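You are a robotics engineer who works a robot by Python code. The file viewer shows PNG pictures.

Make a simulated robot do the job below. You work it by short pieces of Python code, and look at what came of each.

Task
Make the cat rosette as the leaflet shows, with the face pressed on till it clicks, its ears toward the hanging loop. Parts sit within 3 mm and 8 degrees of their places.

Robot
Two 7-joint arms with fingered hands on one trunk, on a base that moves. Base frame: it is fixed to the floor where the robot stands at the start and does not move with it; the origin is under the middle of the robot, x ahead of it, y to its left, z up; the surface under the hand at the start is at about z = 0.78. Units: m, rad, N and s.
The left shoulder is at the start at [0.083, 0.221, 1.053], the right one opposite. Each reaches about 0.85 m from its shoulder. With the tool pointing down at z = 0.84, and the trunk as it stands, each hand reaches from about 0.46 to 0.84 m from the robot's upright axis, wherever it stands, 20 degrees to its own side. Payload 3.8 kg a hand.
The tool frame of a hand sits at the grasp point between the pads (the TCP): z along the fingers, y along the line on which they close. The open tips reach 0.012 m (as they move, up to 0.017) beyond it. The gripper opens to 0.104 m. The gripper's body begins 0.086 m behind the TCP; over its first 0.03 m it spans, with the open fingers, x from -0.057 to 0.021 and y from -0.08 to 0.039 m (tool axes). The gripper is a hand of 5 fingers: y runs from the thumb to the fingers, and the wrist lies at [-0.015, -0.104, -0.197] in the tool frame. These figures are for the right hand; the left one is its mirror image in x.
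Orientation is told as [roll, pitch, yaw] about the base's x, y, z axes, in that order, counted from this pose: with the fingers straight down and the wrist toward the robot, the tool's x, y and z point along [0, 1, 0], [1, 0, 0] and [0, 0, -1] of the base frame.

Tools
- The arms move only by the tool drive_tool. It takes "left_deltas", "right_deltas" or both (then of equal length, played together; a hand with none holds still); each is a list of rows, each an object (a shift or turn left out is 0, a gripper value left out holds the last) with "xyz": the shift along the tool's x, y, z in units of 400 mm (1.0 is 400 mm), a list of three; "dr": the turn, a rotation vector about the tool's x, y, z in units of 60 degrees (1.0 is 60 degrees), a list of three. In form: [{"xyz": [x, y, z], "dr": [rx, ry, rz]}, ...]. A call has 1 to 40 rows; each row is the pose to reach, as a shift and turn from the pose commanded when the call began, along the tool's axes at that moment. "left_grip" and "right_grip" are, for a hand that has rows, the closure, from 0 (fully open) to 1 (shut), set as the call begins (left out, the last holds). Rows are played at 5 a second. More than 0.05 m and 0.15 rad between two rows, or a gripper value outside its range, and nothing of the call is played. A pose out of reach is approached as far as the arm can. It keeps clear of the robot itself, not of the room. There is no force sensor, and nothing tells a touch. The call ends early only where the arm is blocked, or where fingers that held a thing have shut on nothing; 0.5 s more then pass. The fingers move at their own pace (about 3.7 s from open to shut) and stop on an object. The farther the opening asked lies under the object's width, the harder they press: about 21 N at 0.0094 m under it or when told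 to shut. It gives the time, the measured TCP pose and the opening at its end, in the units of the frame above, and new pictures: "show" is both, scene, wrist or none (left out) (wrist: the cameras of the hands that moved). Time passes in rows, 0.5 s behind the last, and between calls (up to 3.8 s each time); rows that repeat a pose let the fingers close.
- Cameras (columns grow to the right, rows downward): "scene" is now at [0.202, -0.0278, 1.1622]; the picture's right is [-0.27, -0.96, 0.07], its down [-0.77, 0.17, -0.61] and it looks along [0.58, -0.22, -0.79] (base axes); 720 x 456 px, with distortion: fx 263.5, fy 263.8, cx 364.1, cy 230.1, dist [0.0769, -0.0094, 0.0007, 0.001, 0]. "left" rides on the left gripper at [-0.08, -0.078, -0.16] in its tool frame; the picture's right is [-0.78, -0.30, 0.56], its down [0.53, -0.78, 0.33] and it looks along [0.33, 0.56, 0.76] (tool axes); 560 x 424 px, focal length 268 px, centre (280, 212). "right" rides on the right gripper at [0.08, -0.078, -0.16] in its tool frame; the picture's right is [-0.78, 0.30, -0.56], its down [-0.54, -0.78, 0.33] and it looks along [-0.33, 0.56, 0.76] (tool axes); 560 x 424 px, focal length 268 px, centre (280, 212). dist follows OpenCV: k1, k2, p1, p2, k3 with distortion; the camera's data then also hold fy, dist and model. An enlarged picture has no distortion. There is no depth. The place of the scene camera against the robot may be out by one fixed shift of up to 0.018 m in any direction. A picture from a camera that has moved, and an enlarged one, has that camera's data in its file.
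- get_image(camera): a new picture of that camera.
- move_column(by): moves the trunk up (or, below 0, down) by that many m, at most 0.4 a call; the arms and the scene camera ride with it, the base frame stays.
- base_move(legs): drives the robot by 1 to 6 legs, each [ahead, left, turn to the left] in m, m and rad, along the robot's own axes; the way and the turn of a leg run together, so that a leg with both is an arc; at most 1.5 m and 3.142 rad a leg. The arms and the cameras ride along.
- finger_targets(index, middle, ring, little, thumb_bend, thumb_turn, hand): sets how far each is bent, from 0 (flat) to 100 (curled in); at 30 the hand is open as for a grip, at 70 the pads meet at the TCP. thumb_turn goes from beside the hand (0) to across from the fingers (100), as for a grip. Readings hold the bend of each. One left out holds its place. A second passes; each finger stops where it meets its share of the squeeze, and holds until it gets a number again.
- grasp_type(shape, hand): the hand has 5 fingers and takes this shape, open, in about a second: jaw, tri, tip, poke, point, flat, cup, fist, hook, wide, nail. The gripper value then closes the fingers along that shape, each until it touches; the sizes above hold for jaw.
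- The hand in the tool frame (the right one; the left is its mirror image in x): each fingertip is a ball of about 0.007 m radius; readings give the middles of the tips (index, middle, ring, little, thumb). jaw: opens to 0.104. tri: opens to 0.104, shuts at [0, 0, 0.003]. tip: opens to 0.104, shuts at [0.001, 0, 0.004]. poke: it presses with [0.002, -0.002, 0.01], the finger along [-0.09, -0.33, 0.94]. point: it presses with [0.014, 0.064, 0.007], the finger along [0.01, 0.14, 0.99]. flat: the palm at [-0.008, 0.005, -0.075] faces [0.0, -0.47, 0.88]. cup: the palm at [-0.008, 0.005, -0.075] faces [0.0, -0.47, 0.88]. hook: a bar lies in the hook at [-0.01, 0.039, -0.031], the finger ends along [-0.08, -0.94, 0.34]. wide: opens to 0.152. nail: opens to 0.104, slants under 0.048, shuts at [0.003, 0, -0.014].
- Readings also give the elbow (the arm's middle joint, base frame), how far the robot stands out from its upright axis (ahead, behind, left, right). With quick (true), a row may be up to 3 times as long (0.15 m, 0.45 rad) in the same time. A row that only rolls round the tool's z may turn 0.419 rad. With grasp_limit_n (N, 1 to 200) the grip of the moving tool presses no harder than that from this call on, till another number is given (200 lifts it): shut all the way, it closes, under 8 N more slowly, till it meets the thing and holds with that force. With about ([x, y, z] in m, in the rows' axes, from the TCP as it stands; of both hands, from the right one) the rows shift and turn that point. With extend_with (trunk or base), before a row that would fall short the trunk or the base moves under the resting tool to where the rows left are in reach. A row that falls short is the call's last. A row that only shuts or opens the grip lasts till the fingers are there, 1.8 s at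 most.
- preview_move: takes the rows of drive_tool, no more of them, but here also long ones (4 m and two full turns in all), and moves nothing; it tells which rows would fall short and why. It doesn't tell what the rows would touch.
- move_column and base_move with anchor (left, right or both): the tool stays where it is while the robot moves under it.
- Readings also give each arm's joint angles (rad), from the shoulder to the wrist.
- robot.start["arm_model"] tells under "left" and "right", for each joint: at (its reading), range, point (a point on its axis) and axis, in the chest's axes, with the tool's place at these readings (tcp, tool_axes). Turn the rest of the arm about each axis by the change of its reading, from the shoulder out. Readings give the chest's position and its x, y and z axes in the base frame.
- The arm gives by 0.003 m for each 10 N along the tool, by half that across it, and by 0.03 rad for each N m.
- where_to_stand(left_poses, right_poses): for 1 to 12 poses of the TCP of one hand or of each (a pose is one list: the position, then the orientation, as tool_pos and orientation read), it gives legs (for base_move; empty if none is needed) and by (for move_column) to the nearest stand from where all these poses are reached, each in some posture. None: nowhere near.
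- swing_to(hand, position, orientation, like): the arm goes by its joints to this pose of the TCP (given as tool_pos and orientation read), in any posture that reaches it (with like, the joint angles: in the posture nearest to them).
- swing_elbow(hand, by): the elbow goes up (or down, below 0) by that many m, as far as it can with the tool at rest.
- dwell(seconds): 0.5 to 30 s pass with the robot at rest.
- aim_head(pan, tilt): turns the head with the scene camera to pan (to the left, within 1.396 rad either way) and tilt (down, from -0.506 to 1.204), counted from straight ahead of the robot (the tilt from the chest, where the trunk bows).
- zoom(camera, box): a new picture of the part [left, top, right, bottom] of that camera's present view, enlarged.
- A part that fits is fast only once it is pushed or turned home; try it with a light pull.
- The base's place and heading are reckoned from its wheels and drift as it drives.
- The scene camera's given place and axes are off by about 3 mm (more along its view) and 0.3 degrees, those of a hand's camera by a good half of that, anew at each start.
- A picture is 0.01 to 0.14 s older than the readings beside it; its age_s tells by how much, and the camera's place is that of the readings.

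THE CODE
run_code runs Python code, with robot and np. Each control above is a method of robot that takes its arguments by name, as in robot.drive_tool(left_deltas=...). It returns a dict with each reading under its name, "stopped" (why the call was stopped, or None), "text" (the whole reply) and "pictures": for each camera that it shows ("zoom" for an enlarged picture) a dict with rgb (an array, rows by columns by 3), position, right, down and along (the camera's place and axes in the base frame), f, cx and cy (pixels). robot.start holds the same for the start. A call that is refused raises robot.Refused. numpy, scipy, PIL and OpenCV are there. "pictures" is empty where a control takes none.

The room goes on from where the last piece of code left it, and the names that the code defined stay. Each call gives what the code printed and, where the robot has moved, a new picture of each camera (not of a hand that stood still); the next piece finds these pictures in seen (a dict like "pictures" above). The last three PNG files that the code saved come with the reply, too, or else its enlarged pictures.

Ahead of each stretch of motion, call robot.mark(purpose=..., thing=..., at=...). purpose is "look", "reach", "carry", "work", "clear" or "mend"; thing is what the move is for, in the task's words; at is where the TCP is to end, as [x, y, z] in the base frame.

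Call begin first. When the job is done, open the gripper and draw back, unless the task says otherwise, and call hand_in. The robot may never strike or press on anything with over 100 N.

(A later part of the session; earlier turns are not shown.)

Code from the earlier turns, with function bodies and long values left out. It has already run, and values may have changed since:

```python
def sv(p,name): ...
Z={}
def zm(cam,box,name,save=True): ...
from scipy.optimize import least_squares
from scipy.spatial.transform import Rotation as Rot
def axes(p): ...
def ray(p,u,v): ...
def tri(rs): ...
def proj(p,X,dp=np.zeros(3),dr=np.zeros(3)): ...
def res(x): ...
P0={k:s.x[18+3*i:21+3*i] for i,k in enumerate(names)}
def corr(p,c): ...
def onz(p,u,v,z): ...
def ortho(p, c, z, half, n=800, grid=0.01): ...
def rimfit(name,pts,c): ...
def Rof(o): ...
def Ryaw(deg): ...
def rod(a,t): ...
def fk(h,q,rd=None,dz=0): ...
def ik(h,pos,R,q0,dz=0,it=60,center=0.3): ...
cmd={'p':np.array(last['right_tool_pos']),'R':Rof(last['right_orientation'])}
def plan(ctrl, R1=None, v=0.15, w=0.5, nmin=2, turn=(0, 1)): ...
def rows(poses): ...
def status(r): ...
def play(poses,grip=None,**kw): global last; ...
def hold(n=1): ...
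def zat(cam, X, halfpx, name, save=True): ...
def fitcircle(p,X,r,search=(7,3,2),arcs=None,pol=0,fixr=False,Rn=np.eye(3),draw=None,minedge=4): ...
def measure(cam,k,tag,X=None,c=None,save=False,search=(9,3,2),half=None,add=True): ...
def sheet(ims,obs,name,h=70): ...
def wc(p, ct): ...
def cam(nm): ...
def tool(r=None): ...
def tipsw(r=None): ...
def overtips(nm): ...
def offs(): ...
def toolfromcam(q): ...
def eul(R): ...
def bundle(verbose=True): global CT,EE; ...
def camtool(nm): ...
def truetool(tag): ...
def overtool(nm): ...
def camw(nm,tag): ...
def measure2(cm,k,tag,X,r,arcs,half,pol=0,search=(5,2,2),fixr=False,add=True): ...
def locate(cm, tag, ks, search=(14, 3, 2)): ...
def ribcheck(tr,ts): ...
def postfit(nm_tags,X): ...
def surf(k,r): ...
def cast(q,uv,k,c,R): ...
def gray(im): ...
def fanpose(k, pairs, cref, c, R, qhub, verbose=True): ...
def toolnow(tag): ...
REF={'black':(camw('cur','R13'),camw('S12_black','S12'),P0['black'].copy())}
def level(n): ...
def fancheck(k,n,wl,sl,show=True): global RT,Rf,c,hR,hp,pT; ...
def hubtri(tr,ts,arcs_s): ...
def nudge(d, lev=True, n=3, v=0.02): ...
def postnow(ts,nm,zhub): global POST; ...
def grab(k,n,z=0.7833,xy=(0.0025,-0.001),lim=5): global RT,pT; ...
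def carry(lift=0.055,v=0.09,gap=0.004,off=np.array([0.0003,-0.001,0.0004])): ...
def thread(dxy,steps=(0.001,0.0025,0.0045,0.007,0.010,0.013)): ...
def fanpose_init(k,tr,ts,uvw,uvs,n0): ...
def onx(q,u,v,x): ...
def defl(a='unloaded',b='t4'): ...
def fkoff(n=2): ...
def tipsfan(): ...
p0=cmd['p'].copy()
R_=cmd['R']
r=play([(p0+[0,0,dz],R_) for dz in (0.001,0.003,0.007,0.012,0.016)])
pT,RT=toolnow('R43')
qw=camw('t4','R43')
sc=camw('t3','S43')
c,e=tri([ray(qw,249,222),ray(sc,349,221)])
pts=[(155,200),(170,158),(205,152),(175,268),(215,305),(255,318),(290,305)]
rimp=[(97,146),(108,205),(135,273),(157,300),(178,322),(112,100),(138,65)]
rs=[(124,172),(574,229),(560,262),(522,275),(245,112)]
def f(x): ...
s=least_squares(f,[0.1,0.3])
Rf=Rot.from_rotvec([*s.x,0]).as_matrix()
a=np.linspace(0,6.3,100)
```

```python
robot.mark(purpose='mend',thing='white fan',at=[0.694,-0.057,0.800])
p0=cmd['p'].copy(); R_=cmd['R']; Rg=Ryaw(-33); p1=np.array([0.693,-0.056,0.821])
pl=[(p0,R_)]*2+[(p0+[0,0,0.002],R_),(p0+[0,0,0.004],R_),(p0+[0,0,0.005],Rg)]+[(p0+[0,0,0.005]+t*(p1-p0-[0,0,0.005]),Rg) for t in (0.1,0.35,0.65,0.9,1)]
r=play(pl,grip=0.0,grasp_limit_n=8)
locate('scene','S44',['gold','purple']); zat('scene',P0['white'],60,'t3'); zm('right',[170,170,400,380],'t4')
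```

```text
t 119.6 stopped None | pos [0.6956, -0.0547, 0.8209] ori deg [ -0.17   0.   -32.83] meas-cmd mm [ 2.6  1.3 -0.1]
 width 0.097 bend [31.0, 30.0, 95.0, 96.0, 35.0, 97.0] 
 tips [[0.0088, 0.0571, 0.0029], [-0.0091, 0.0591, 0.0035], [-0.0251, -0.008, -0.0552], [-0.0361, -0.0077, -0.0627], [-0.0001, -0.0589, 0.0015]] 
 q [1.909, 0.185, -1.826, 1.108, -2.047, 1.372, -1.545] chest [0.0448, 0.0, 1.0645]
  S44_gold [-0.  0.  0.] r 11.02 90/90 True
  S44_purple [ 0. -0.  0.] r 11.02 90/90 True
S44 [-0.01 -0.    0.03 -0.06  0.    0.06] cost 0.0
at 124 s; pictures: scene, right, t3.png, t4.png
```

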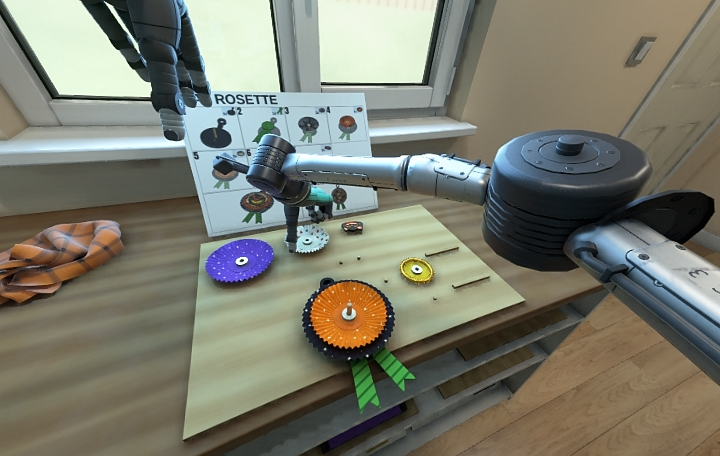

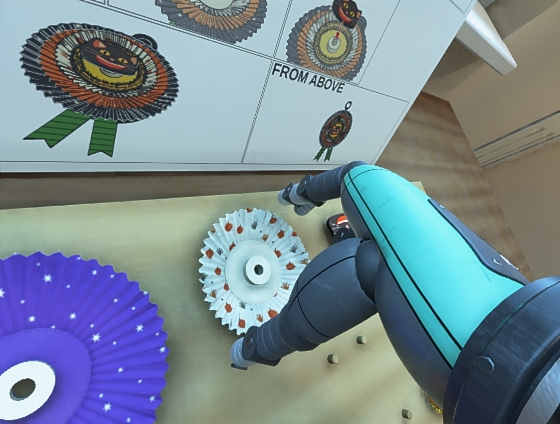

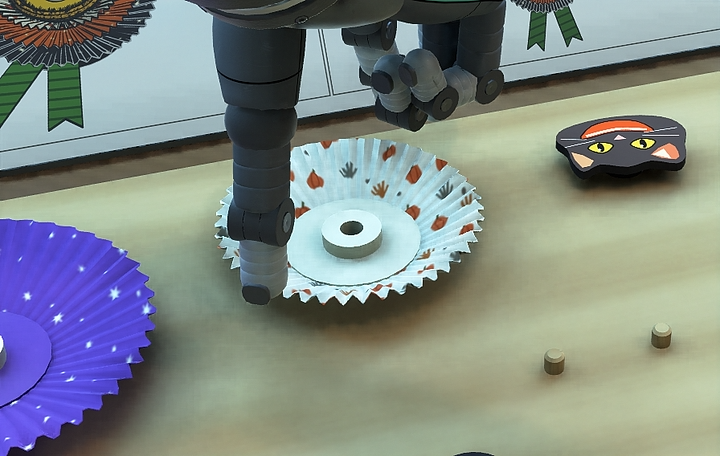

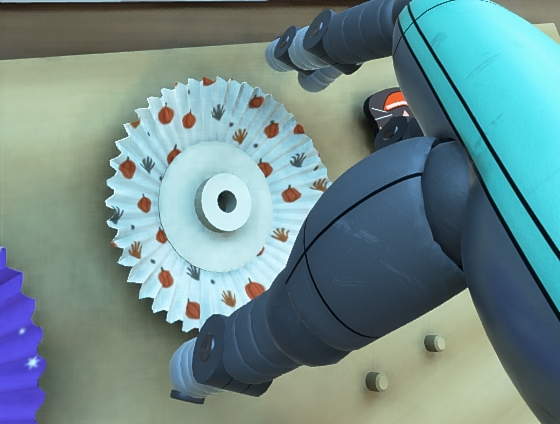

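```python
for nm,uv,tip in [('t4',(209,347),(-0.0589,0.0015)),('r_hand',(163,359),(-0.0431,0.0026)),('unloaded',(202,355),(-0.0407,0.0025))]:
    X=onx(camtool(nm),*uv,0.0095); print('thumb',tip,X,'dy %.1f dz %.1f'%(1000*(X[1]-tip[0]),1000*(X[2]-tip[1])))
for nm,uv,tip in [('t4',(283,44),(0.0088,0.058,0.003)),('r_hand',(234,68),(0.009,0.0419,0.0037)),('unloaded',(274,16),(0.009,0.039,0.0038))]:
    for dx in (0.005,0.0075):
        X=onx(camtool(nm),*uv,tip[0]+dx); print('index',tip,X,'dy %.1f dz %.1f'%(1000*(X[1]-tip[1]),1000*(X[2]-tip[2])))
sc=camw('t3','S44'); f_=fitcircle(sc,onz(sc,351,228,0.7969),0.0043,pol=1,search=(5,3,2)); print(f_); P0['white']=f_[0]; Z['ref_white_s']=Z['t3']
pT,RT=locate('right','R44',['white']); print('hub in tool',RT.T@(P0['white']-pT))
zm('right',[130,150,410,362],'ref_white',False)
REF['white']=(camw('ref_white','R44'),camw('ref_white_s','S44'),P0['white'].copy())
zm('right',[205,305,299,376],'t1'); zat('scene',pT+RT@[0,-0.055,-0.01],25,'t2')
p=robot.get_image(camera='left')['pictures']['left']; sv(p,'a.png')
```

```text
thumb (-0.0589, 0.0015) [ 0.0095 -0.057  -0.0221] dy 1.9 dz -23.6
thumb (-0.0431, 0.0026) [ 0.0095 -0.0488 -0.019 ] dy -5.7 dz -21.6
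thumb (-0.0407, 0.0025) [ 0.0095 -0.0478 -0.0216] dy -7.1 dz -24.1
index (0.0088, 0.058, 0.003) [ 0.0138  0.0537 -0.0065] dy -4.3 dz -9.5
index (0.0088, 0.058, 0.003) [ 0.0163  0.0487 -0.0123] dy -9.3 dz -15.3
index (0.009, 0.0419, 0.0037) [ 0.014   0.05   -0.0057] dy 8.1 dz -9.4
index (0.009, 0.0419, 0.0037) [ 0.0165  0.0452 -0.0115] dy 3.3 dz -15.2
index (0.009, 0.039, 0.0038) [ 0.014   0.0508 -0.0029] dy 11.8 dz -6.7
index (0.009, 0.039, 0.0038) [ 0.0165  0.0459 -0.0089] dy 6.9 dz -12.7
(array([ 0.6925, -0.0564,  0.7969]), np.float64(0.0042551753194362725), array([351.6619, 228.0486]), '90/90')
  R44_white [-0.1  0.9  0. ] r 4.30 90/90 True
R44 [ 0.18 -0.57  0.32 -0.43  0.25 -0.94] cost 2.5
true tool [ 0.6941 -0.0558  0.8214] [ -0.2045  -0.0038 -32.8002] -cmd [1.11 0.24 0.41]
hub in tool [-0.0013 -0.001   0.0245]
at 129 s; pictures: t1.png, t2.png, a.png
```

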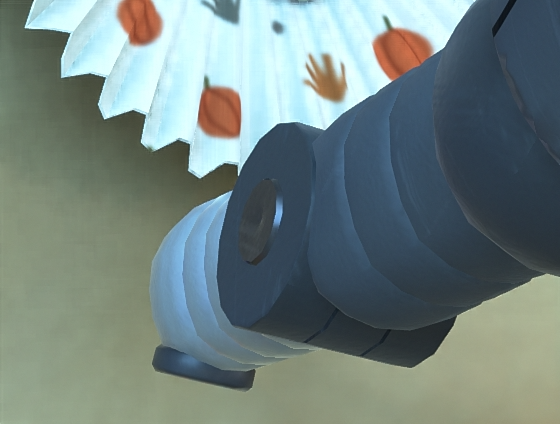

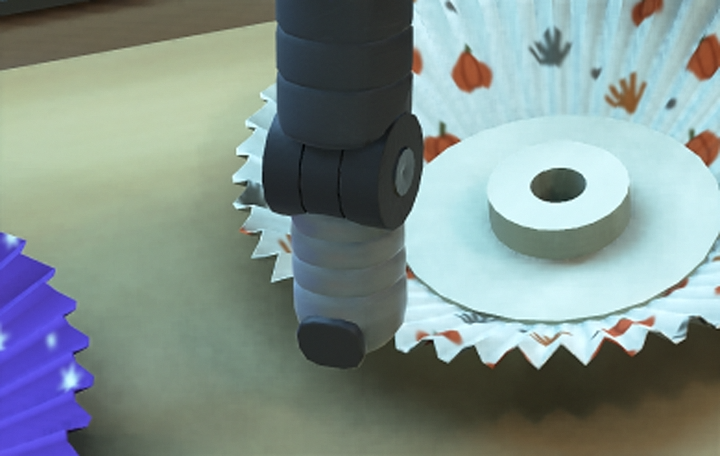

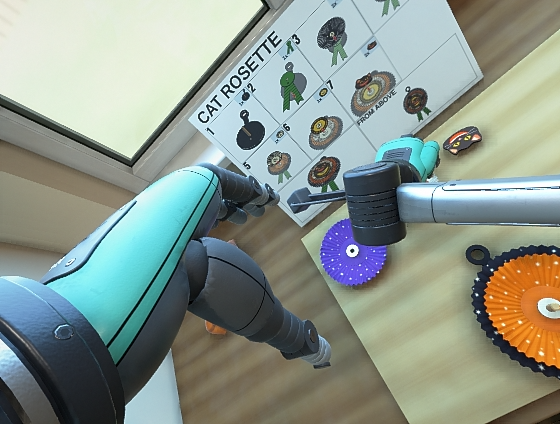

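```python
robot.mark(purpose='mend',thing='white fan',at=[0.691,-0.059,0.789])
r=robot.grasp_type(shape='nail',hand='right'); last=r
Rg=Ryaw(-33)@Rot.from_euler('x',2.0,degrees=True).as_matrix()
HG=np.array([0.003,-0.0008,-0.0085])
tg=P0['white']-Rg@HG-[0.0003,-0.0003,0.0005]
r=play(plan([np.r_[tg[:2],0.820]],Rg,nmin=8),grip=1-0.0215/0.104,grasp_limit_n=8)
if r['right_width']<0.04:
    r=play(plan([tg+[0,0,0.008]],v=0.03))
pT,RT=locate('right','R45',['white']); print('hub in tool after descent',RT.T@(P0['white']+[0,0,0.008]-pT))
zm('right',[130,150,410,362],'ref_white',False); zm('right',[230,205,360,303],'unloaded'); zm('right',[215,180,435,347],'unloaded2',False)
REF['white']=(camw('ref_white','R45'),camw('ref_white_s','S44'),P0['white'].copy())
```

```text
t 132.7 stopped None | pos [0.6918, -0.0595, 0.8213] ori deg [  0.23   2.23 -32.77] meas-cmd mm [ 0.8 -0.6  1.3]
 width 0.0226 bend [72.0, 93.0, 95.0, 96.0, 50.0, 100.0] 
 tips [[0.0031, 0.0169, -0.0137], [-0.009, -0.0046, -0.0475], [-0.0251, -0.008, -0.0552], [-0.0361, -0.0077, -0.0627], [0.0019, -0.0201, -0.0159]] 
 q [1.906, 0.202, -1.81, 1.11, -2.018, 1.37, -1.569] chest [0.0448, 0.0, 1.0645]
t 134.0 stopped None | pos [0.6924, -0.0585, 0.7965] ori deg [  0.11   2.23 -32.77] meas-cmd mm [1.4 0.4 0.6]
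 width 0.0214 bend [72.0, 93.0, 95.0, 96.0, 50.0, 100.0] 
 tips [[0.0031, 0.0183, -0.0128], [-0.0091, -0.004, -0.0474], [-0.0251, -0.008, -0.0552], [-0.0361, -0.0077, -0.0627], [0.0017, -0.0187, -0.0149]] 
 q [1.868, 0.19, -1.829, 1.091, -2.039, 1.335, -1.55] chest [0.0448, 0.0, 1.0645]
  R45_white [ 0.  -0.9  0. ] r 4.34 90/90 True
R45 [ 0.12  0.39 -0.6   0.36  0.69  0.31] cost 0.2
true tool [ 0.6923 -0.0583  0.7967] [  0.1324   2.199  -32.7883] -cmd [1.27 0.57 0.86]
hub in tool after descent [ 0.0018 -0.0011 -0.0081]
at 134 s; pictures: scene, right, unloaded.png
```

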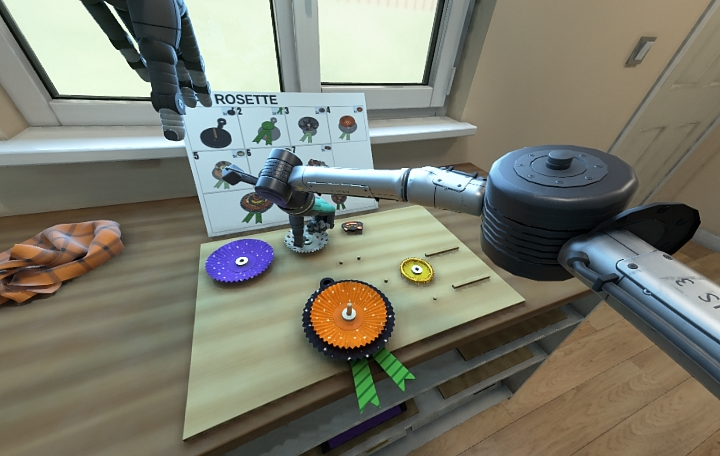

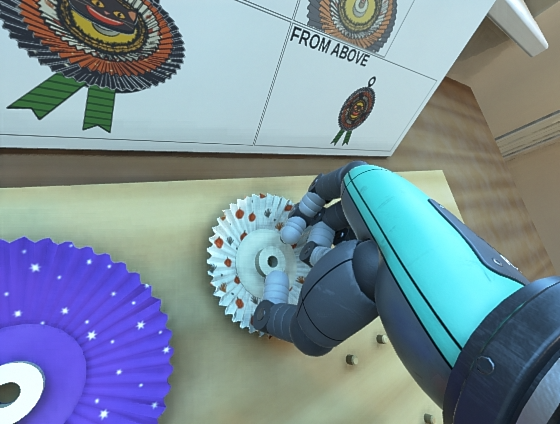

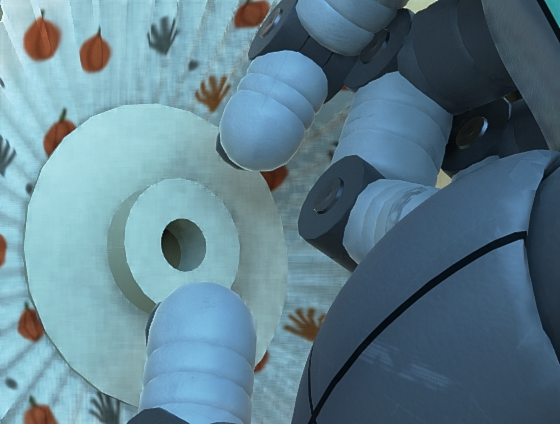

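```python
robot.mark(purpose='reach',thing='white fan',at=[0.691,-0.059,0.789])
r=play(plan([cmd['p']+cmd['R']@[-0.0005,0,0]+[0,0,-0.009]],v=0.015))
hp=np.array([0.0023,-0.001,-0.008]); hR=RT.T
fancheck('white',46,[],['gold','purple']); fkoff(); tipsfan(); defl()
```

```text
t 135.1 stopped None | pos [0.691, -0.0591, 0.7892] ori deg [  0.23   2.23 -32.77] meas-cmd mm [0.3 0.2 2.3]
 width 0.0213 bend [72.0, 93.0, 95.0, 96.0, 50.0, 100.0] 
 tips [[0.0031, 0.0183, -0.0128], [-0.0091, -0.004, -0.0474], [-0.0251, -0.008, -0.0552], [-0.0361, -0.0077, -0.0627], [0.002, -0.0176, -0.0151]] 
 q [1.855, 0.19, -1.834, 1.089, -2.047, 1.325, -1.541] chest [0.0444, 0.0, 1.0646]
  S46_gold [-0.  0.  0.] r 11.04 90/90 True
  S46_purple [0. 0. 0.] r 11.03 90/90 True
S46 [ 0.02 -0.01 -0.01 -0.06  0.01  0.04] cost 0.0
white centre [ 0.6923 -0.0568  0.7981] euler [ 1.16 -0.38 -0.11] matches [25, 11] median res 0.42 hub 90/90 [-0.5  0.4]
in tool [ 0.0027 -0.0009 -0.0082] normal [-0.0173 -0.0335 -0.9993] 
hole bottom - post top mm [221.56  45.32 -50.4 ]
134.0 fk-cmd [2.2 1.3 1. ] [  0.15   2.16 -32.72]
135.1 fk-cmd [1.7 0.9 2.2] [  0.23   2.2  -32.84]
tip in fan frame: r 0.0194 z 0.0039 az -31
tip in fan frame: r 0.0113 z 0.0394 az -132
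tip in fan frame: r 0.0164 z 0.0074 az 149
thumb 0 0 0.89728147
index 0 1 0.9678196
at 135 s; pictures: scene, right, t3.png, t4.png, a.png
```

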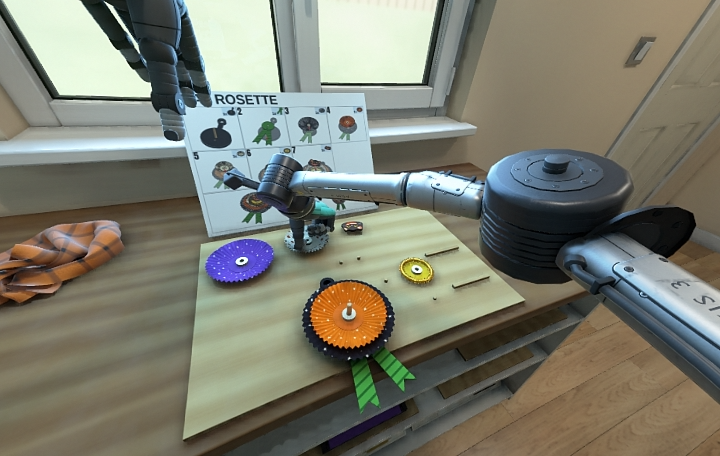

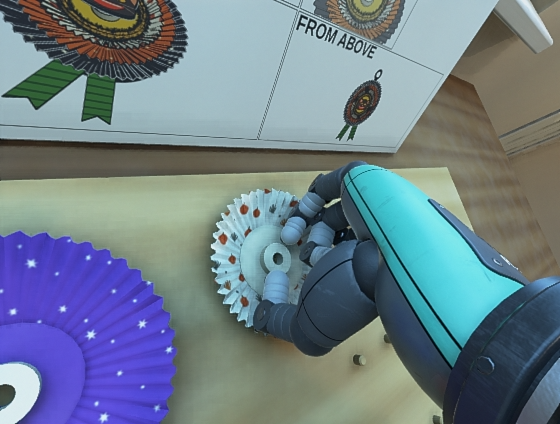

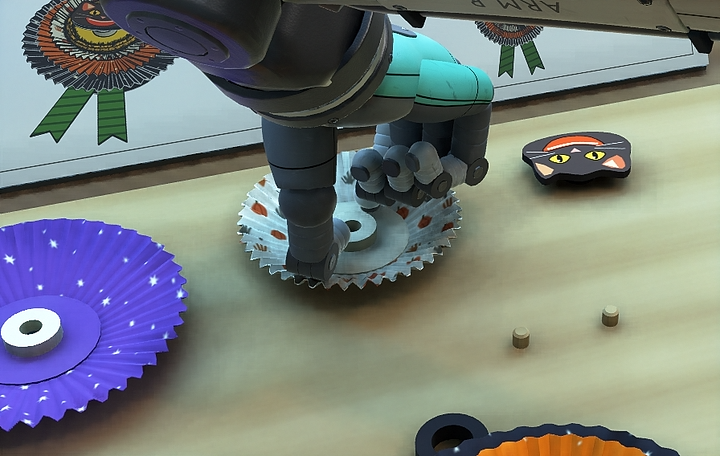

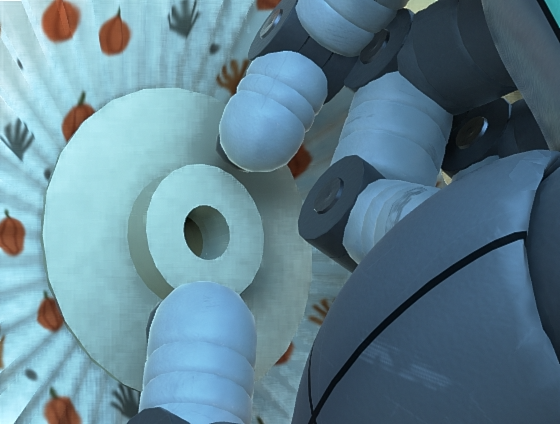

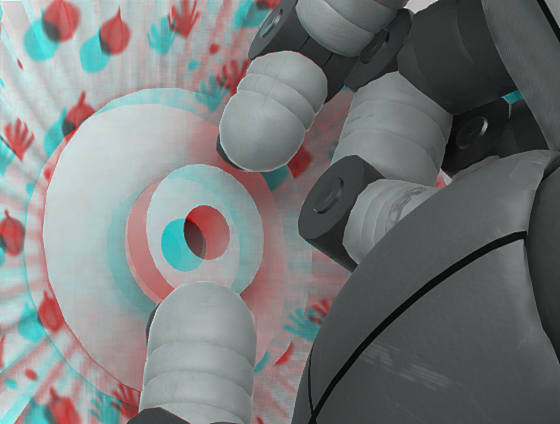

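```python
r=play(hold(1),grasp_limit_n=5)
r=robot.finger_targets(index=76,thumb_bend=73,hand='right'); last=r; status(r)
hp=np.array([0.0023,-0.001,-0.008])
try: fancheck('white',47,[],['gold','purple']); tipsfan()
except Exception as e: print(e)
p,R,_,_=fk('right',r['right_joint angles'],r); print((p-cmd['p'])*1000); defl()
```

```text
t 135.5 stopped None | pos [0.6911, -0.0591, 0.7892] ori deg [  0.23   2.23 -32.77] meas-cmd mm [0.4 0.2 2.3]
 width 0.0213 bend [72.0, 93.0, 95.0, 96.0, 50.0, 100.0] 
 tips [[0.0031, 0.0183, -0.0128], [-0.0091, -0.004, -0.0474], [-0.0251, -0.008, -0.0552], [-0.0361, -0.0077, -0.0627], [0.002, -0.0176, -0.0151]] 
 q [1.855, 0.19, -1.834, 1.089, -2.047, 1.325, -1.541] chest [0.0443, 0.0, 1.0645]
t 136.4 stopped None | pos [0.691, -0.059, 0.7887] ori deg [  0.23   2.06 -32.77] meas-cmd mm [0.3 0.3 1.8]
 width 0.0186 bend [72.0, 93.0, 95.0, 96.0, 50.0, 100.0] 
 tips [[0.0038, 0.0162, -0.0129], [-0.0091, -0.004, -0.0474], [-0.0251, -0.008, -0.0552], [-0.0361, -0.0077, -0.0627], [0.0019, -0.0164, -0.0126]] 
 q [1.855, 0.19, -1.836, 1.089, -2.047, 1.325, -1.539] chest [0.0444, 0.0001, 1.0645]
  S47_gold [-0.1  0.1  0. ] r 11.03 90/90 True
  S47_purple [-0.  0.  0.] r 11.03 90/90 True
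S47 [-0.   -0.02  0.02 -0.07 -0.01  0.02] cost 0.0
white centre [ 0.6921 -0.0567  0.798 ] euler [ 0.95 -0.32 -0.21] matches [25, 13] median res 0.31 hub 90/90 [-0.3  0.3]
in tool [ 0.0027 -0.0011 -0.009 ] normal [-0.0125 -0.0329 -0.9994] 
hole bottom - post top mm [221.33  45.41 -50.53]
tip in fan frame: r 0.0175 z 0.0033 az -29
tip in fan frame: r 0.0114 z 0.0386 az -131
tip in fan frame: r 0.0152 z 0.0041 az 150
[1.695  0.5204 1.5521]
thumb -1 -12 0.6496748
index -10 7 0.94711787
at 136 s; pictures: scene, t3.png, t4.png, a.png
```

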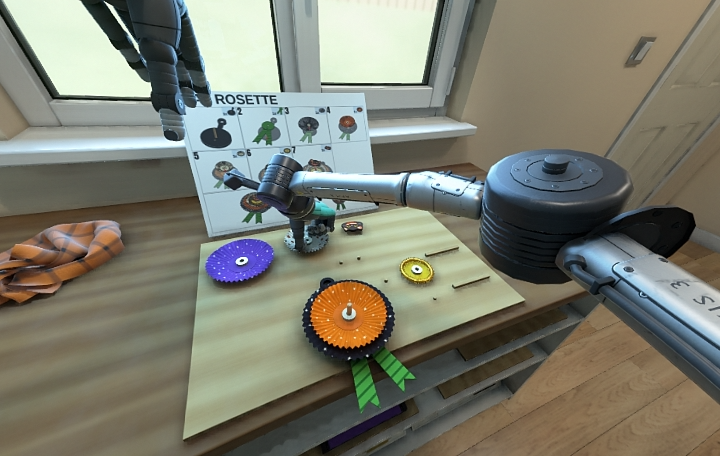

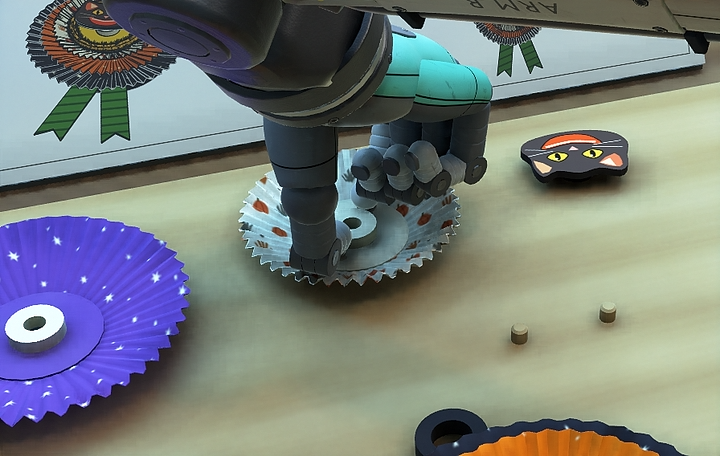

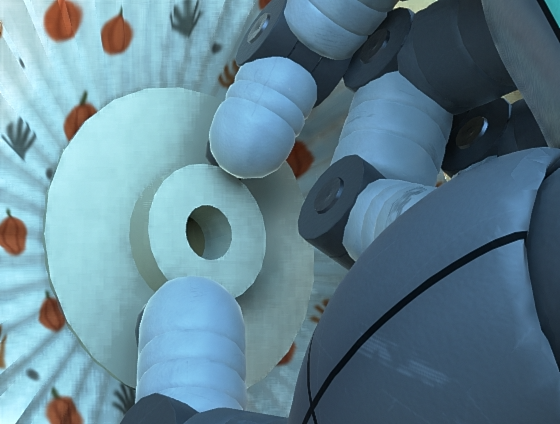

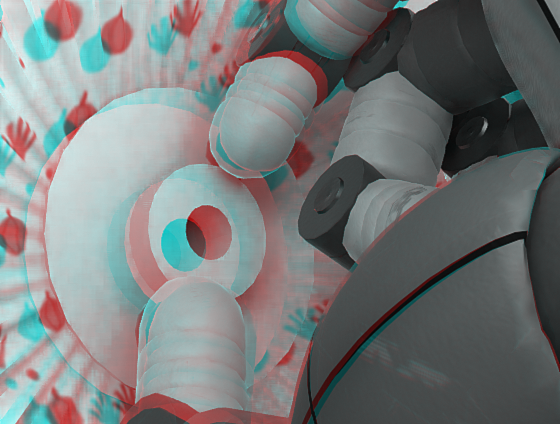

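```python
r=robot.dwell(seconds=0.8); last=r; status(r)
try: fancheck('white',48,[],['gold','purple']); tipsfan()
except Exception as e: print(e)
p,R,_,_=fk('right',r['right_joint angles'],r); print((p-cmd['p'])*1000)
```

```text
t 137.2 stopped None | pos [0.6919, -0.0589, 0.788] ori deg [  0.17   2.18 -32.72] meas-cmd mm [1.2 0.4 1.1]
 width 0.0186 bend [72.0, 93.0, 95.0, 96.0, 50.0, 100.0] 
 tips [[0.0038, 0.0162, -0.0129], [-0.0091, -0.004, -0.0474], [-0.0251, -0.008, -0.0552], [-0.0361, -0.0077, -0.0627], [0.0019, -0.0164, -0.0126]] 
 q [1.855, 0.19, -1.836, 1.089, -2.047, 1.325, -1.541] chest [0.0445, 0.0001, 1.0645]
  S48_gold [0.  0.1 0. ] r 11.03 90/90 True
  S48_purple [0.1 0.  0. ] r 11.03 90/90 True
S48 [-0.04 -0.02  0.01 -0.06  0.04  0.01] cost 0.0
white centre [ 0.6925 -0.0567  0.7976] euler [ 0.95 -0.27 -0.2 ] matches [27, 11] median res 0.29 hub 90/90 [-0.4  0.3]
in tool [ 0.0027 -0.001  -0.0091] normal [-0.0127 -0.0335 -0.9994] 
hole bottom - post top mm [221.75  45.39 -50.9 ]
tip in fan frame: r 0.0173 z 0.0033 az -29
tip in fan frame: r 0.0114 z 0.0386 az -131
tip in fan frame: r 0.0153 z 0.0041 az 150
[1.7301 0.4746 1.5347]
at 137 s; pictures: scene, t3.png, t4.png
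```

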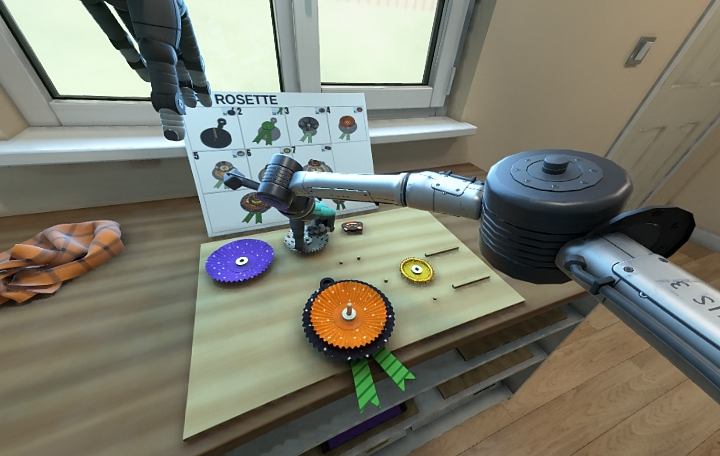

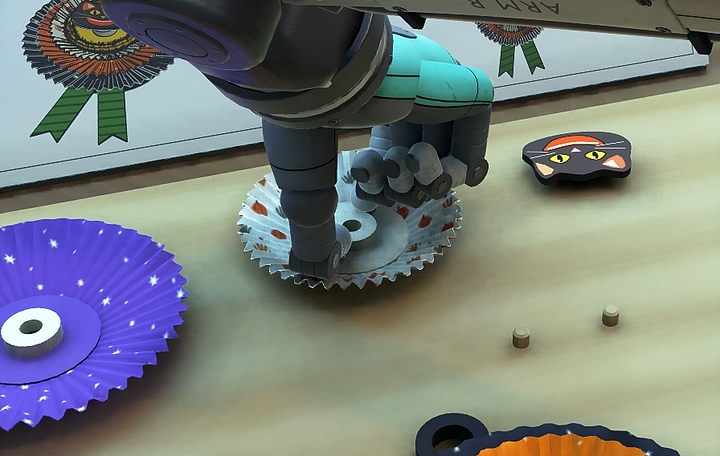

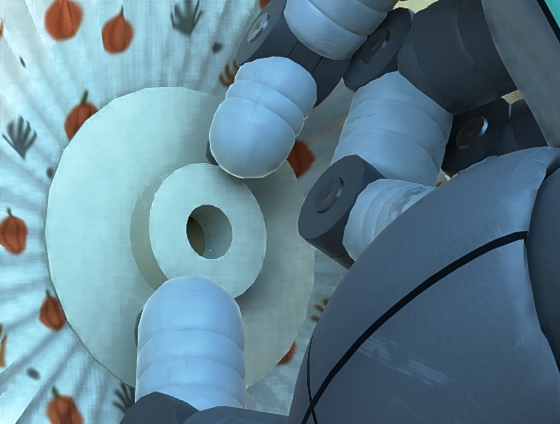

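```python
robot.mark(purpose='carry',thing='white fan',at=[0.470,-0.105,0.818])
p0=cmd['p'].copy(); R_=cmd['R']
r=play([(p0+[0,0,dz],R_) for dz in (0.0005,0.001,0.0018,0.003,0.005,0.008,0.011)])
if r['stopped']: cmd['p'],cmd['R']=tool()
hp=np.array([0.0027,-0.001,-0.007])
try: fancheck('white',49,[],['gold','purple']); tipsfan()
except Exception as e: print(e)
```

```text
t 138.9 stopped None | pos [0.6921, -0.0587, 0.7975] ori deg [  0.17   2.18 -32.72] meas-cmd mm [ 1.4  0.6 -0.4]
 width 0.0179 bend [72.0, 93.0, 95.0, 96.0, 50.0, 100.0] 
 tips [[0.0038, 0.0162, -0.0129], [-0.0091, -0.004, -0.0474], [-0.0251, -0.008, -0.0552], [-0.0361, -0.0077, -0.0627], [0.0019, -0.0164, -0.0126]] 
 q [1.873, 0.195, -1.827, 1.098, -2.037, 1.339, -1.55] chest [0.0448, 0.0, 1.0645]
  S49_gold [-0.1  0.1  0. ] r 11.03 90/90 True
  S49_purple [-0.  0.  0.] r 11.02 90/90 True
S49 [-0.01 -0.02  0.03 -0.08 -0.    0.04] cost 0.0
white centre [ 0.6933 -0.0565  0.7963] euler [-0.47  0.52 -0.27] matches [44, 15] median res 0.17 hub 90/90 [ 0.3 -0.1]
in tool [0.0024 0.     0.0022] normal [ 0.015  -0.0351 -0.9993] 
hole bottom - post top mm [222.38  45.36 -52.22]
tip in fan frame: r 0.0167 z 0.0146 az -29
tip in fan frame: r 0.0125 z 0.0496 az -133
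tip in fan frame: r 0.0159 z 0.0154 az 150
at 139 s; pictures: scene, right, t3.png, t4.png
```

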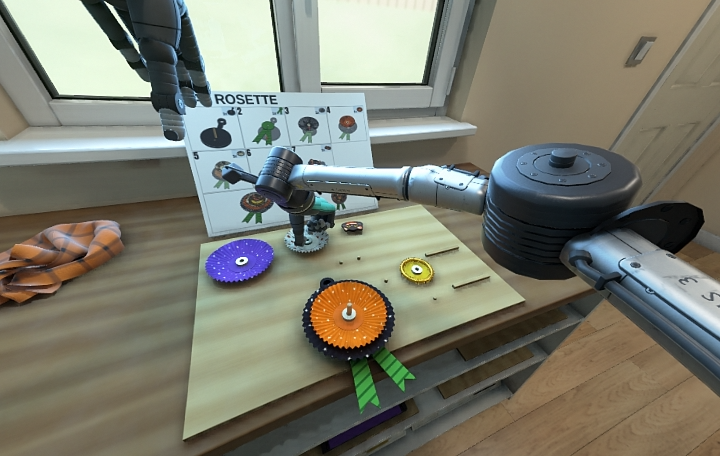

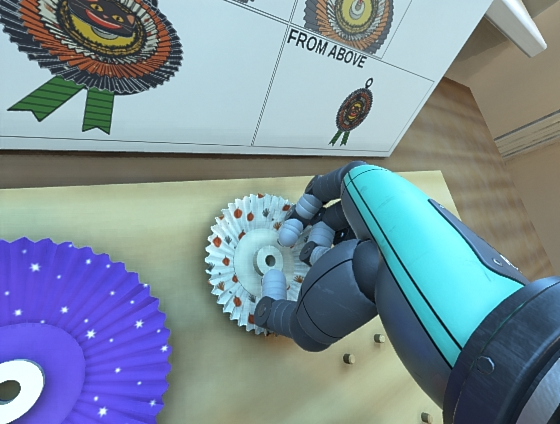

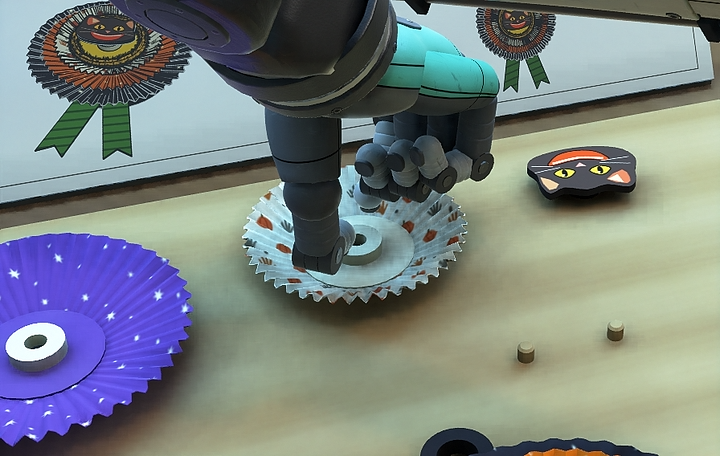

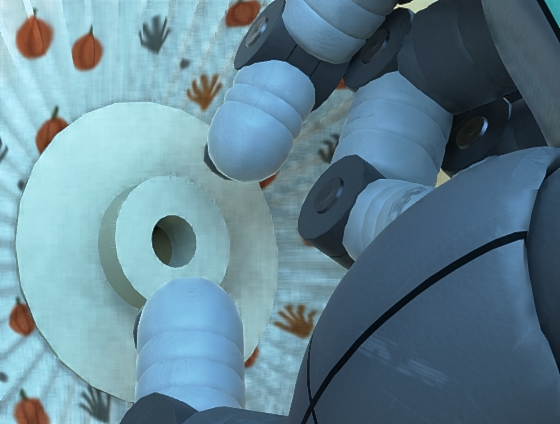

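```python
robot.mark(purpose='mend',thing='white fan',at=[0.691,-0.059,0.789])
sh=cmd['R']@[0,0.0003,0]; sh[2]=0
r=play(plan([cmd['p']+sh+[0,0,-0.0102]],v=0.012),grasp_limit_n=10)
hp=np.array([0.0026,-0.001,-0.008]); hR=RT.T
fancheck('white',50,[],['gold','purple']); tipsfan(); fkoff(4)
```

```text
t 140.2 stopped None | pos [0.6915, -0.0596, 0.7896] ori deg [  0.17   2.18 -32.72] meas-cmd mm [ 0.5 -0.1  1.9]
 width 0.0177 bend [72.0, 93.0, 95.0, 96.0, 50.0, 100.0] 
 tips [[0.0038, 0.0162, -0.0129], [-0.0091, -0.004, -0.0474], [-0.0251, -0.008, -0.0552], [-0.0361, -0.0077, -0.0627], [0.0019, -0.0164, -0.0126]] 
 q [1.859, 0.195, -1.834, 1.093, -2.046, 1.325, -1.543] chest [0.0448, 0.0, 1.0645]
  S50_gold [-0.  0.  0.] r 11.03 90/90 True
  S50_purple [0. 0. 0.] r 11.02 90/90 True
S50 [-0.   -0.    0.02 -0.06  0.    0.05] cost 0.0
white centre [ 0.6929 -0.0565  0.7971] euler [ 0.11 -0.33 -0.19] matches [28, 12] median res 0.11 hub 90/90 [-0.3 -0. ]
in tool [ 0.0036 -0.0012 -0.0067] normal [-0.0016 -0.0421 -0.9991] 
hole bottom - post top mm [222.13  45.46 -51.44]
tip in fan frame: r 0.0177 z 0.0055 az -32
tip in fan frame: r 0.0126 z 0.0408 az -127
tip in fan frame: r 0.0150 z 0.0065 az 154
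135.1 fk-cmd [1.7 0.9 2.2] [  0.23   2.2  -32.84]
135.5 fk-cmd [1.6 0.9 2.2] [  0.23   2.19 -32.84]
138.9 fk-cmd [2.2 0.9 2. ] [  0.2    2.16 -32.77]
140.2 fk-cmd [ 2.4 -0.6  3.1] [  0.26   2.14 -32.82]
at 140 s; pictures: scene, right, t3.png, t4.png
```

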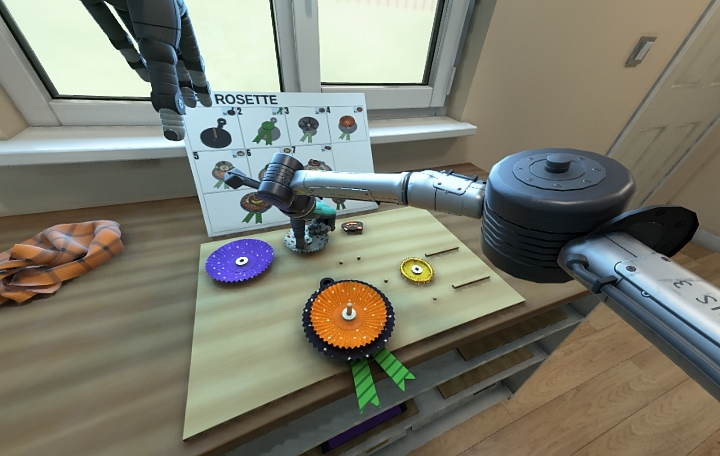

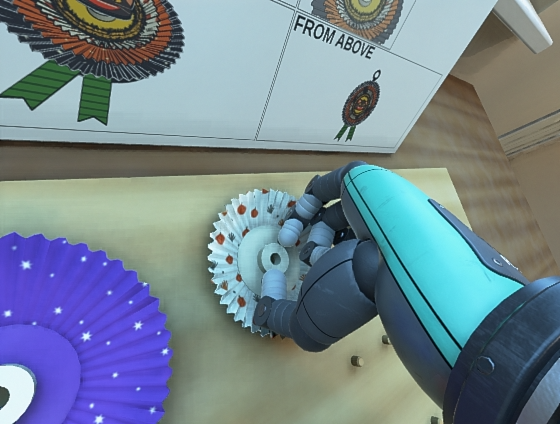

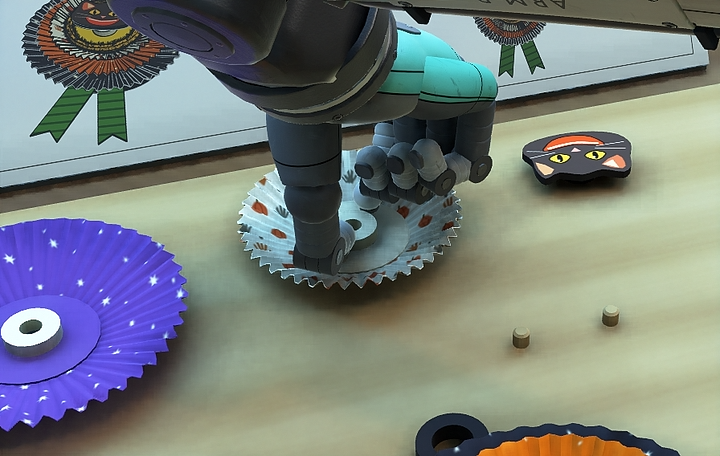

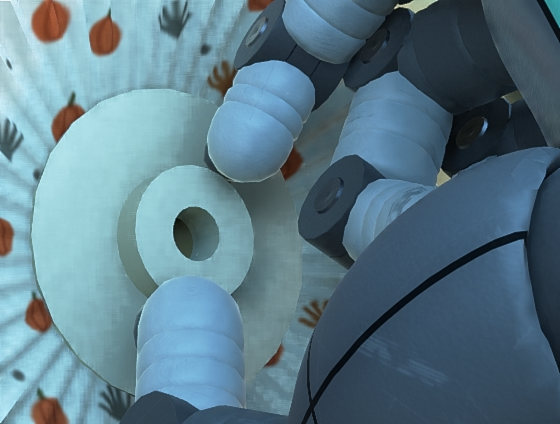

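```python
robot.mark(purpose='reach',thing='white fan',at=[0.691,-0.059,0.789])
r=robot.finger_targets(index=80,thumb_bend=78,hand='right'); last=r; status(r)
try: fancheck('white',51,[],['gold','purple']); tipsfan()
except Exception as e: print(e)
p,R,_,_=fk('right',r['right_joint angles'],r); print((p-cmd['p'])*1000)
```

```text
t 141.4 stopped None | pos [0.691, -0.0588, 0.7944] ori deg [  0.46   2.12 -32.77] meas-cmd mm [0.  0.7 6.7]
 width 0.013 bend [71.0, 93.0, 95.0, 96.0, 59.0, 100.0] 
 tips [[0.0073, 0.0166, -0.0071], [-0.0091, -0.004, -0.0474], [-0.0251, -0.008, -0.0552], [-0.0361, -0.0077, -0.0627], [0.0004, -0.0109, -0.005]] 
 q [1.862, 0.195, -1.831, 1.096, -2.044, 1.33, -1.543] chest [0.042, 0.0005, 1.0659]
  S51_gold [-0.  0.  0.] r 11.03 90/90 True
  S51_purple [0. 0. 0.] r 11.03 90/90 True
S51 [-0.   -0.    0.01 -0.07  0.01  0.07] cost 0.0
white centre [ 0.6933 -0.0566  0.7974] euler [ 0.93 -0.48  0.68] matches [27, 14] median res 0.35 hub 90/90 [-0.6  0.3]
in tool [ 0.0036  0.0005 -0.0022] normal [-0.0101 -0.0348 -0.9993] 
hole bottom - post top mm [222.6   45.47 -51.06]
tip in fan frame: r 0.0167 z 0.0043 az -20
tip in fan frame: r 0.0126 z 0.0455 az -137
tip in fan frame: r 0.0117 z 0.0032 az 162
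[-0.52    0.898   8.0668]
at 141 s; pictures: scene, right, t3.png, t4.png
```

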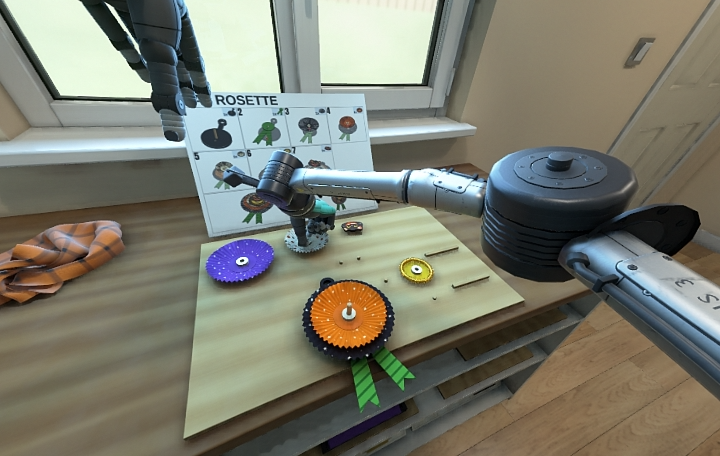

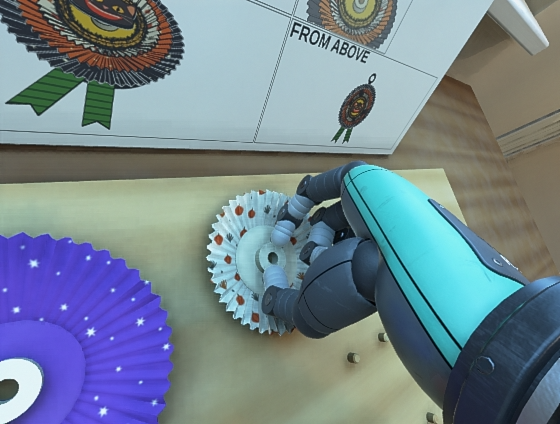

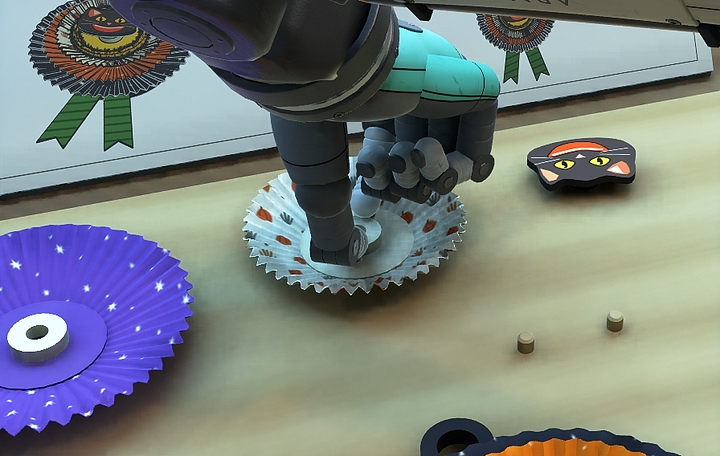

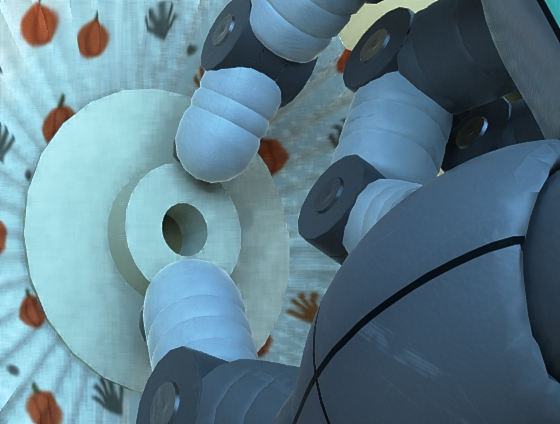

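```python
p0=cmd['p'].copy(); R_=cmd['R']
r=play([(p0+[0,0,dz],R_) for dz in (0.002,0.0035)],grasp_limit_n=8)
fancheck('white',52,[],['gold','purple'],show=False); tipsfan(); fkoff(1)
r=robot.finger_targets(index=100,thumb_bend=100,hand='right'); last=r; status(r)
try: fancheck('white',53,[],['gold','purple']); tipsfan()
except Exception as e: print(e)
p,R,_,_=fk('right',r['right_joint angles'],r); print((p-cmd['p'])*1000)
```

```text
t 142.2 stopped None | pos [0.6916, -0.0579, 0.7964] ori deg [  0.29   2.12 -32.72] meas-cmd mm [0.6 1.6 5.2]
 width 0.0119 bend [71.0, 93.0, 95.0, 96.0, 58.0, 100.0] 
 tips [[0.008, 0.0149, -0.0044], [-0.0091, -0.004, -0.0474], [-0.0251, -0.008, -0.0552], [-0.0361, -0.0077, -0.0627], [-0.0007, -0.01, -0.0041]] 
 q [1.866, 0.192, -1.827, 1.091, -2.04, 1.332, -1.548] chest [0.0426, 0.0009, 1.0646]
  S52_gold [ 0. -0.  0.] r 11.04 90/90 True
  S52_purple [ 0.1 -0.   0. ] r 11.04 90/90 True
S52 [-0.02  0.02 -0.   -0.04  0.04  0.08] cost 0.0
white centre [ 0.6943 -0.0568  0.7967] euler [-0.08  0.2   2.91] matches [25, 15] median res 0.15 hub 90/90 [ 0.2 -0.2]
in tool [ 0.0025  0.0016 -0.0002] normal [ 0.0087 -0.0353 -0.9993] 
hole bottom - post top mm [223.49  45.2  -51.76]
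tip in fan frame: r 0.0145 z 0.0038 az -14
tip in fan frame: r 0.0126 z 0.0473 az -144
tip in fan frame: r 0.0119 z 0.0043 az 160
142.2 fk-cmd [0.8 2.6 6.2] [  0.43   2.17 -32.8 ]
t 143.1 stopped None | pos [0.6914, -0.058, 0.7969] ori deg [  0.29   2.29 -32.83] meas-cmd mm [0.4 1.5 5.7]
 width 0.0117 bend [71.0, 93.0, 95.0, 96.0, 57.0, 100.0] 
 tips [[0.0083, 0.0166, -0.005], [-0.0091, -0.004, -0.0474], [-0.0251, -0.008, -0.0552], [-0.0361, -0.0077, -0.0627], [-0.0026, -0.0094, -0.0045]] 
 q [1.866, 0.192, -1.827, 1.091, -2.04, 1.332, -1.55] chest [0.0424, 0.0008, 1.0647]
  S53_gold [0. 0. 0.] r 11.03 90/90 True
  S53_purple [ 0.1 -0.   0. ] r 11.03 90/90 True
S53 [-0.01  0.   -0.   -0.05  0.03  0.05] cost 0.0
white centre [ 0.6941 -0.0567  0.7967] euler [-0.38  0.41  2.82] matches [21, 15] median res 0.21 hub 90/90 [ 0.4 -0.3]
in tool [0.0027 0.0018 0.0002] normal [ 0.0149 -0.0371 -0.9992] 
hole bottom - post top mm [223.27  45.19 -51.82]
tip in fan frame: r 0.0160 z 0.0047 az -15
tip in fan frame: r 0.0131 z 0.0476 az -143
tip in fan frame: r 0.0122 z 0.0051 az 170
[0.5755 2.3771 6.3628]
at 143 s; pictures: scene, t3.png, t4.png
```

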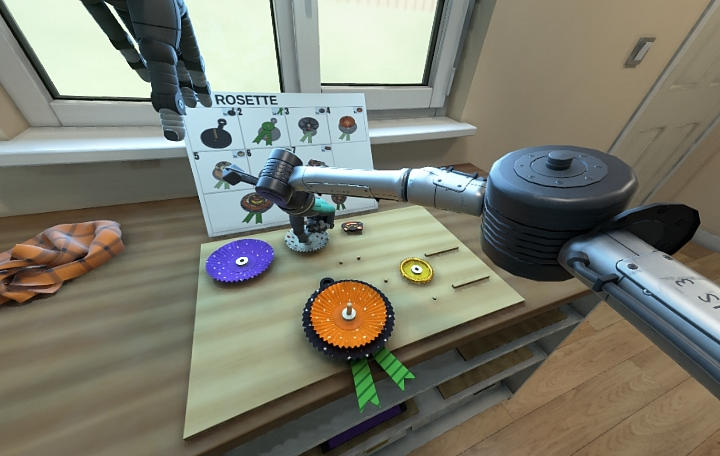

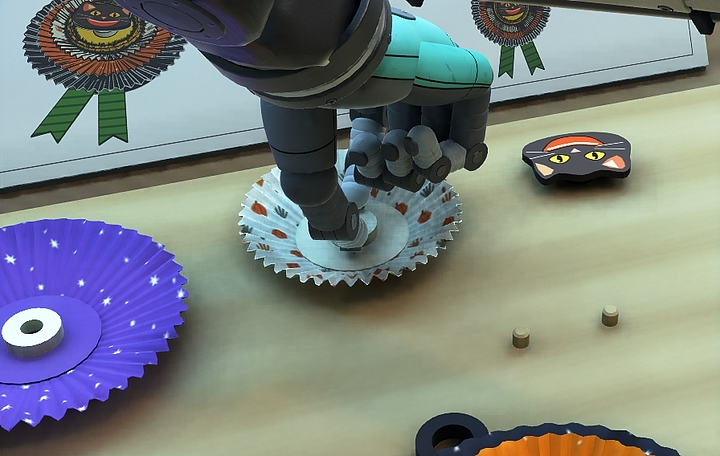

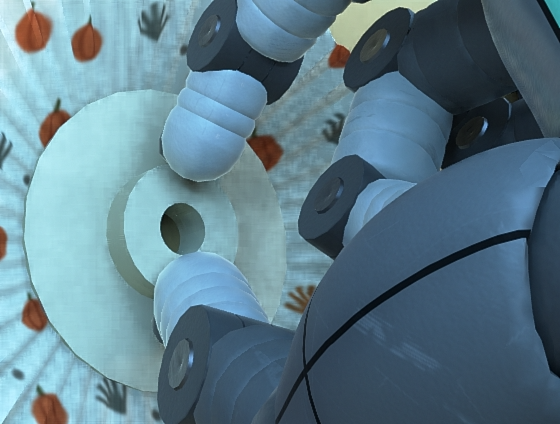

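```python
robot.mark(purpose='mend',thing='white fan',at=[0.692,-0.059,0.789])
p0=cmd['p'].copy(); R_=cmd['R']
r=play([(p0+[0,0,dz],R_) for dz in (0.003,0.005,0.005,0.005)],grip=1-0.0215/0.104,grasp_limit_n=8)
hp=np.array([0.003,0.0,0.0]); hR=RT.T@Rf
fancheck('white',54,[],['gold','purple']); tipsfan(); fkoff(1)
```

```text
t 144.3 stopped None | pos [0.6925, -0.0589, 0.7968] ori deg [  0.17   2.29 -32.83] meas-cmd mm [1.5 0.6 0.6]
 width 0.0213 bend [72.0, 93.0, 95.0, 96.0, 50.0, 100.0] 
 tips [[0.0021, 0.0176, -0.0139], [-0.008, -0.0038, -0.0476], [-0.0251, -0.008, -0.0552], [-0.0361, -0.0077, -0.0627], [0.0036, -0.0188, -0.0155]] 
 q [1.869, 0.195, -1.829, 1.094, -2.039, 1.335, -1.55] chest [0.044, 0.0004, 1.0656]
  S54_gold [-0.  -0.1  0. ] r 11.04 90/90 True
  S54_purple [ 0. -0.  0.] r 11.03 90/90 True
S54 [ 0.03  0.02 -0.02 -0.01  0.    0.07] cost 0.0
white centre [ 0.6933 -0.0571  0.7974] euler [ 0.37 -0.42 -2.44] matches [41, 15] median res 0.34 hub 90/90 [-0.3  0. ]
in tool [ 0.0026 -0.0007 -0.    ] normal [-0.005  -0.0424 -0.9991] 
hole bottom - post top mm [222.56  44.96 -51.12]
tip in fan frame: r 0.0189 z 0.0131 az -32
tip in fan frame: r 0.0104 z 0.0477 az -126
tip in fan frame: r 0.0174 z 0.0162 az 146
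144.3 fk-cmd [1.8 0.2 2.2] [  0.17   2.15 -32.84]
at 144 s; pictures: scene, right, t3.png, t4.png
```

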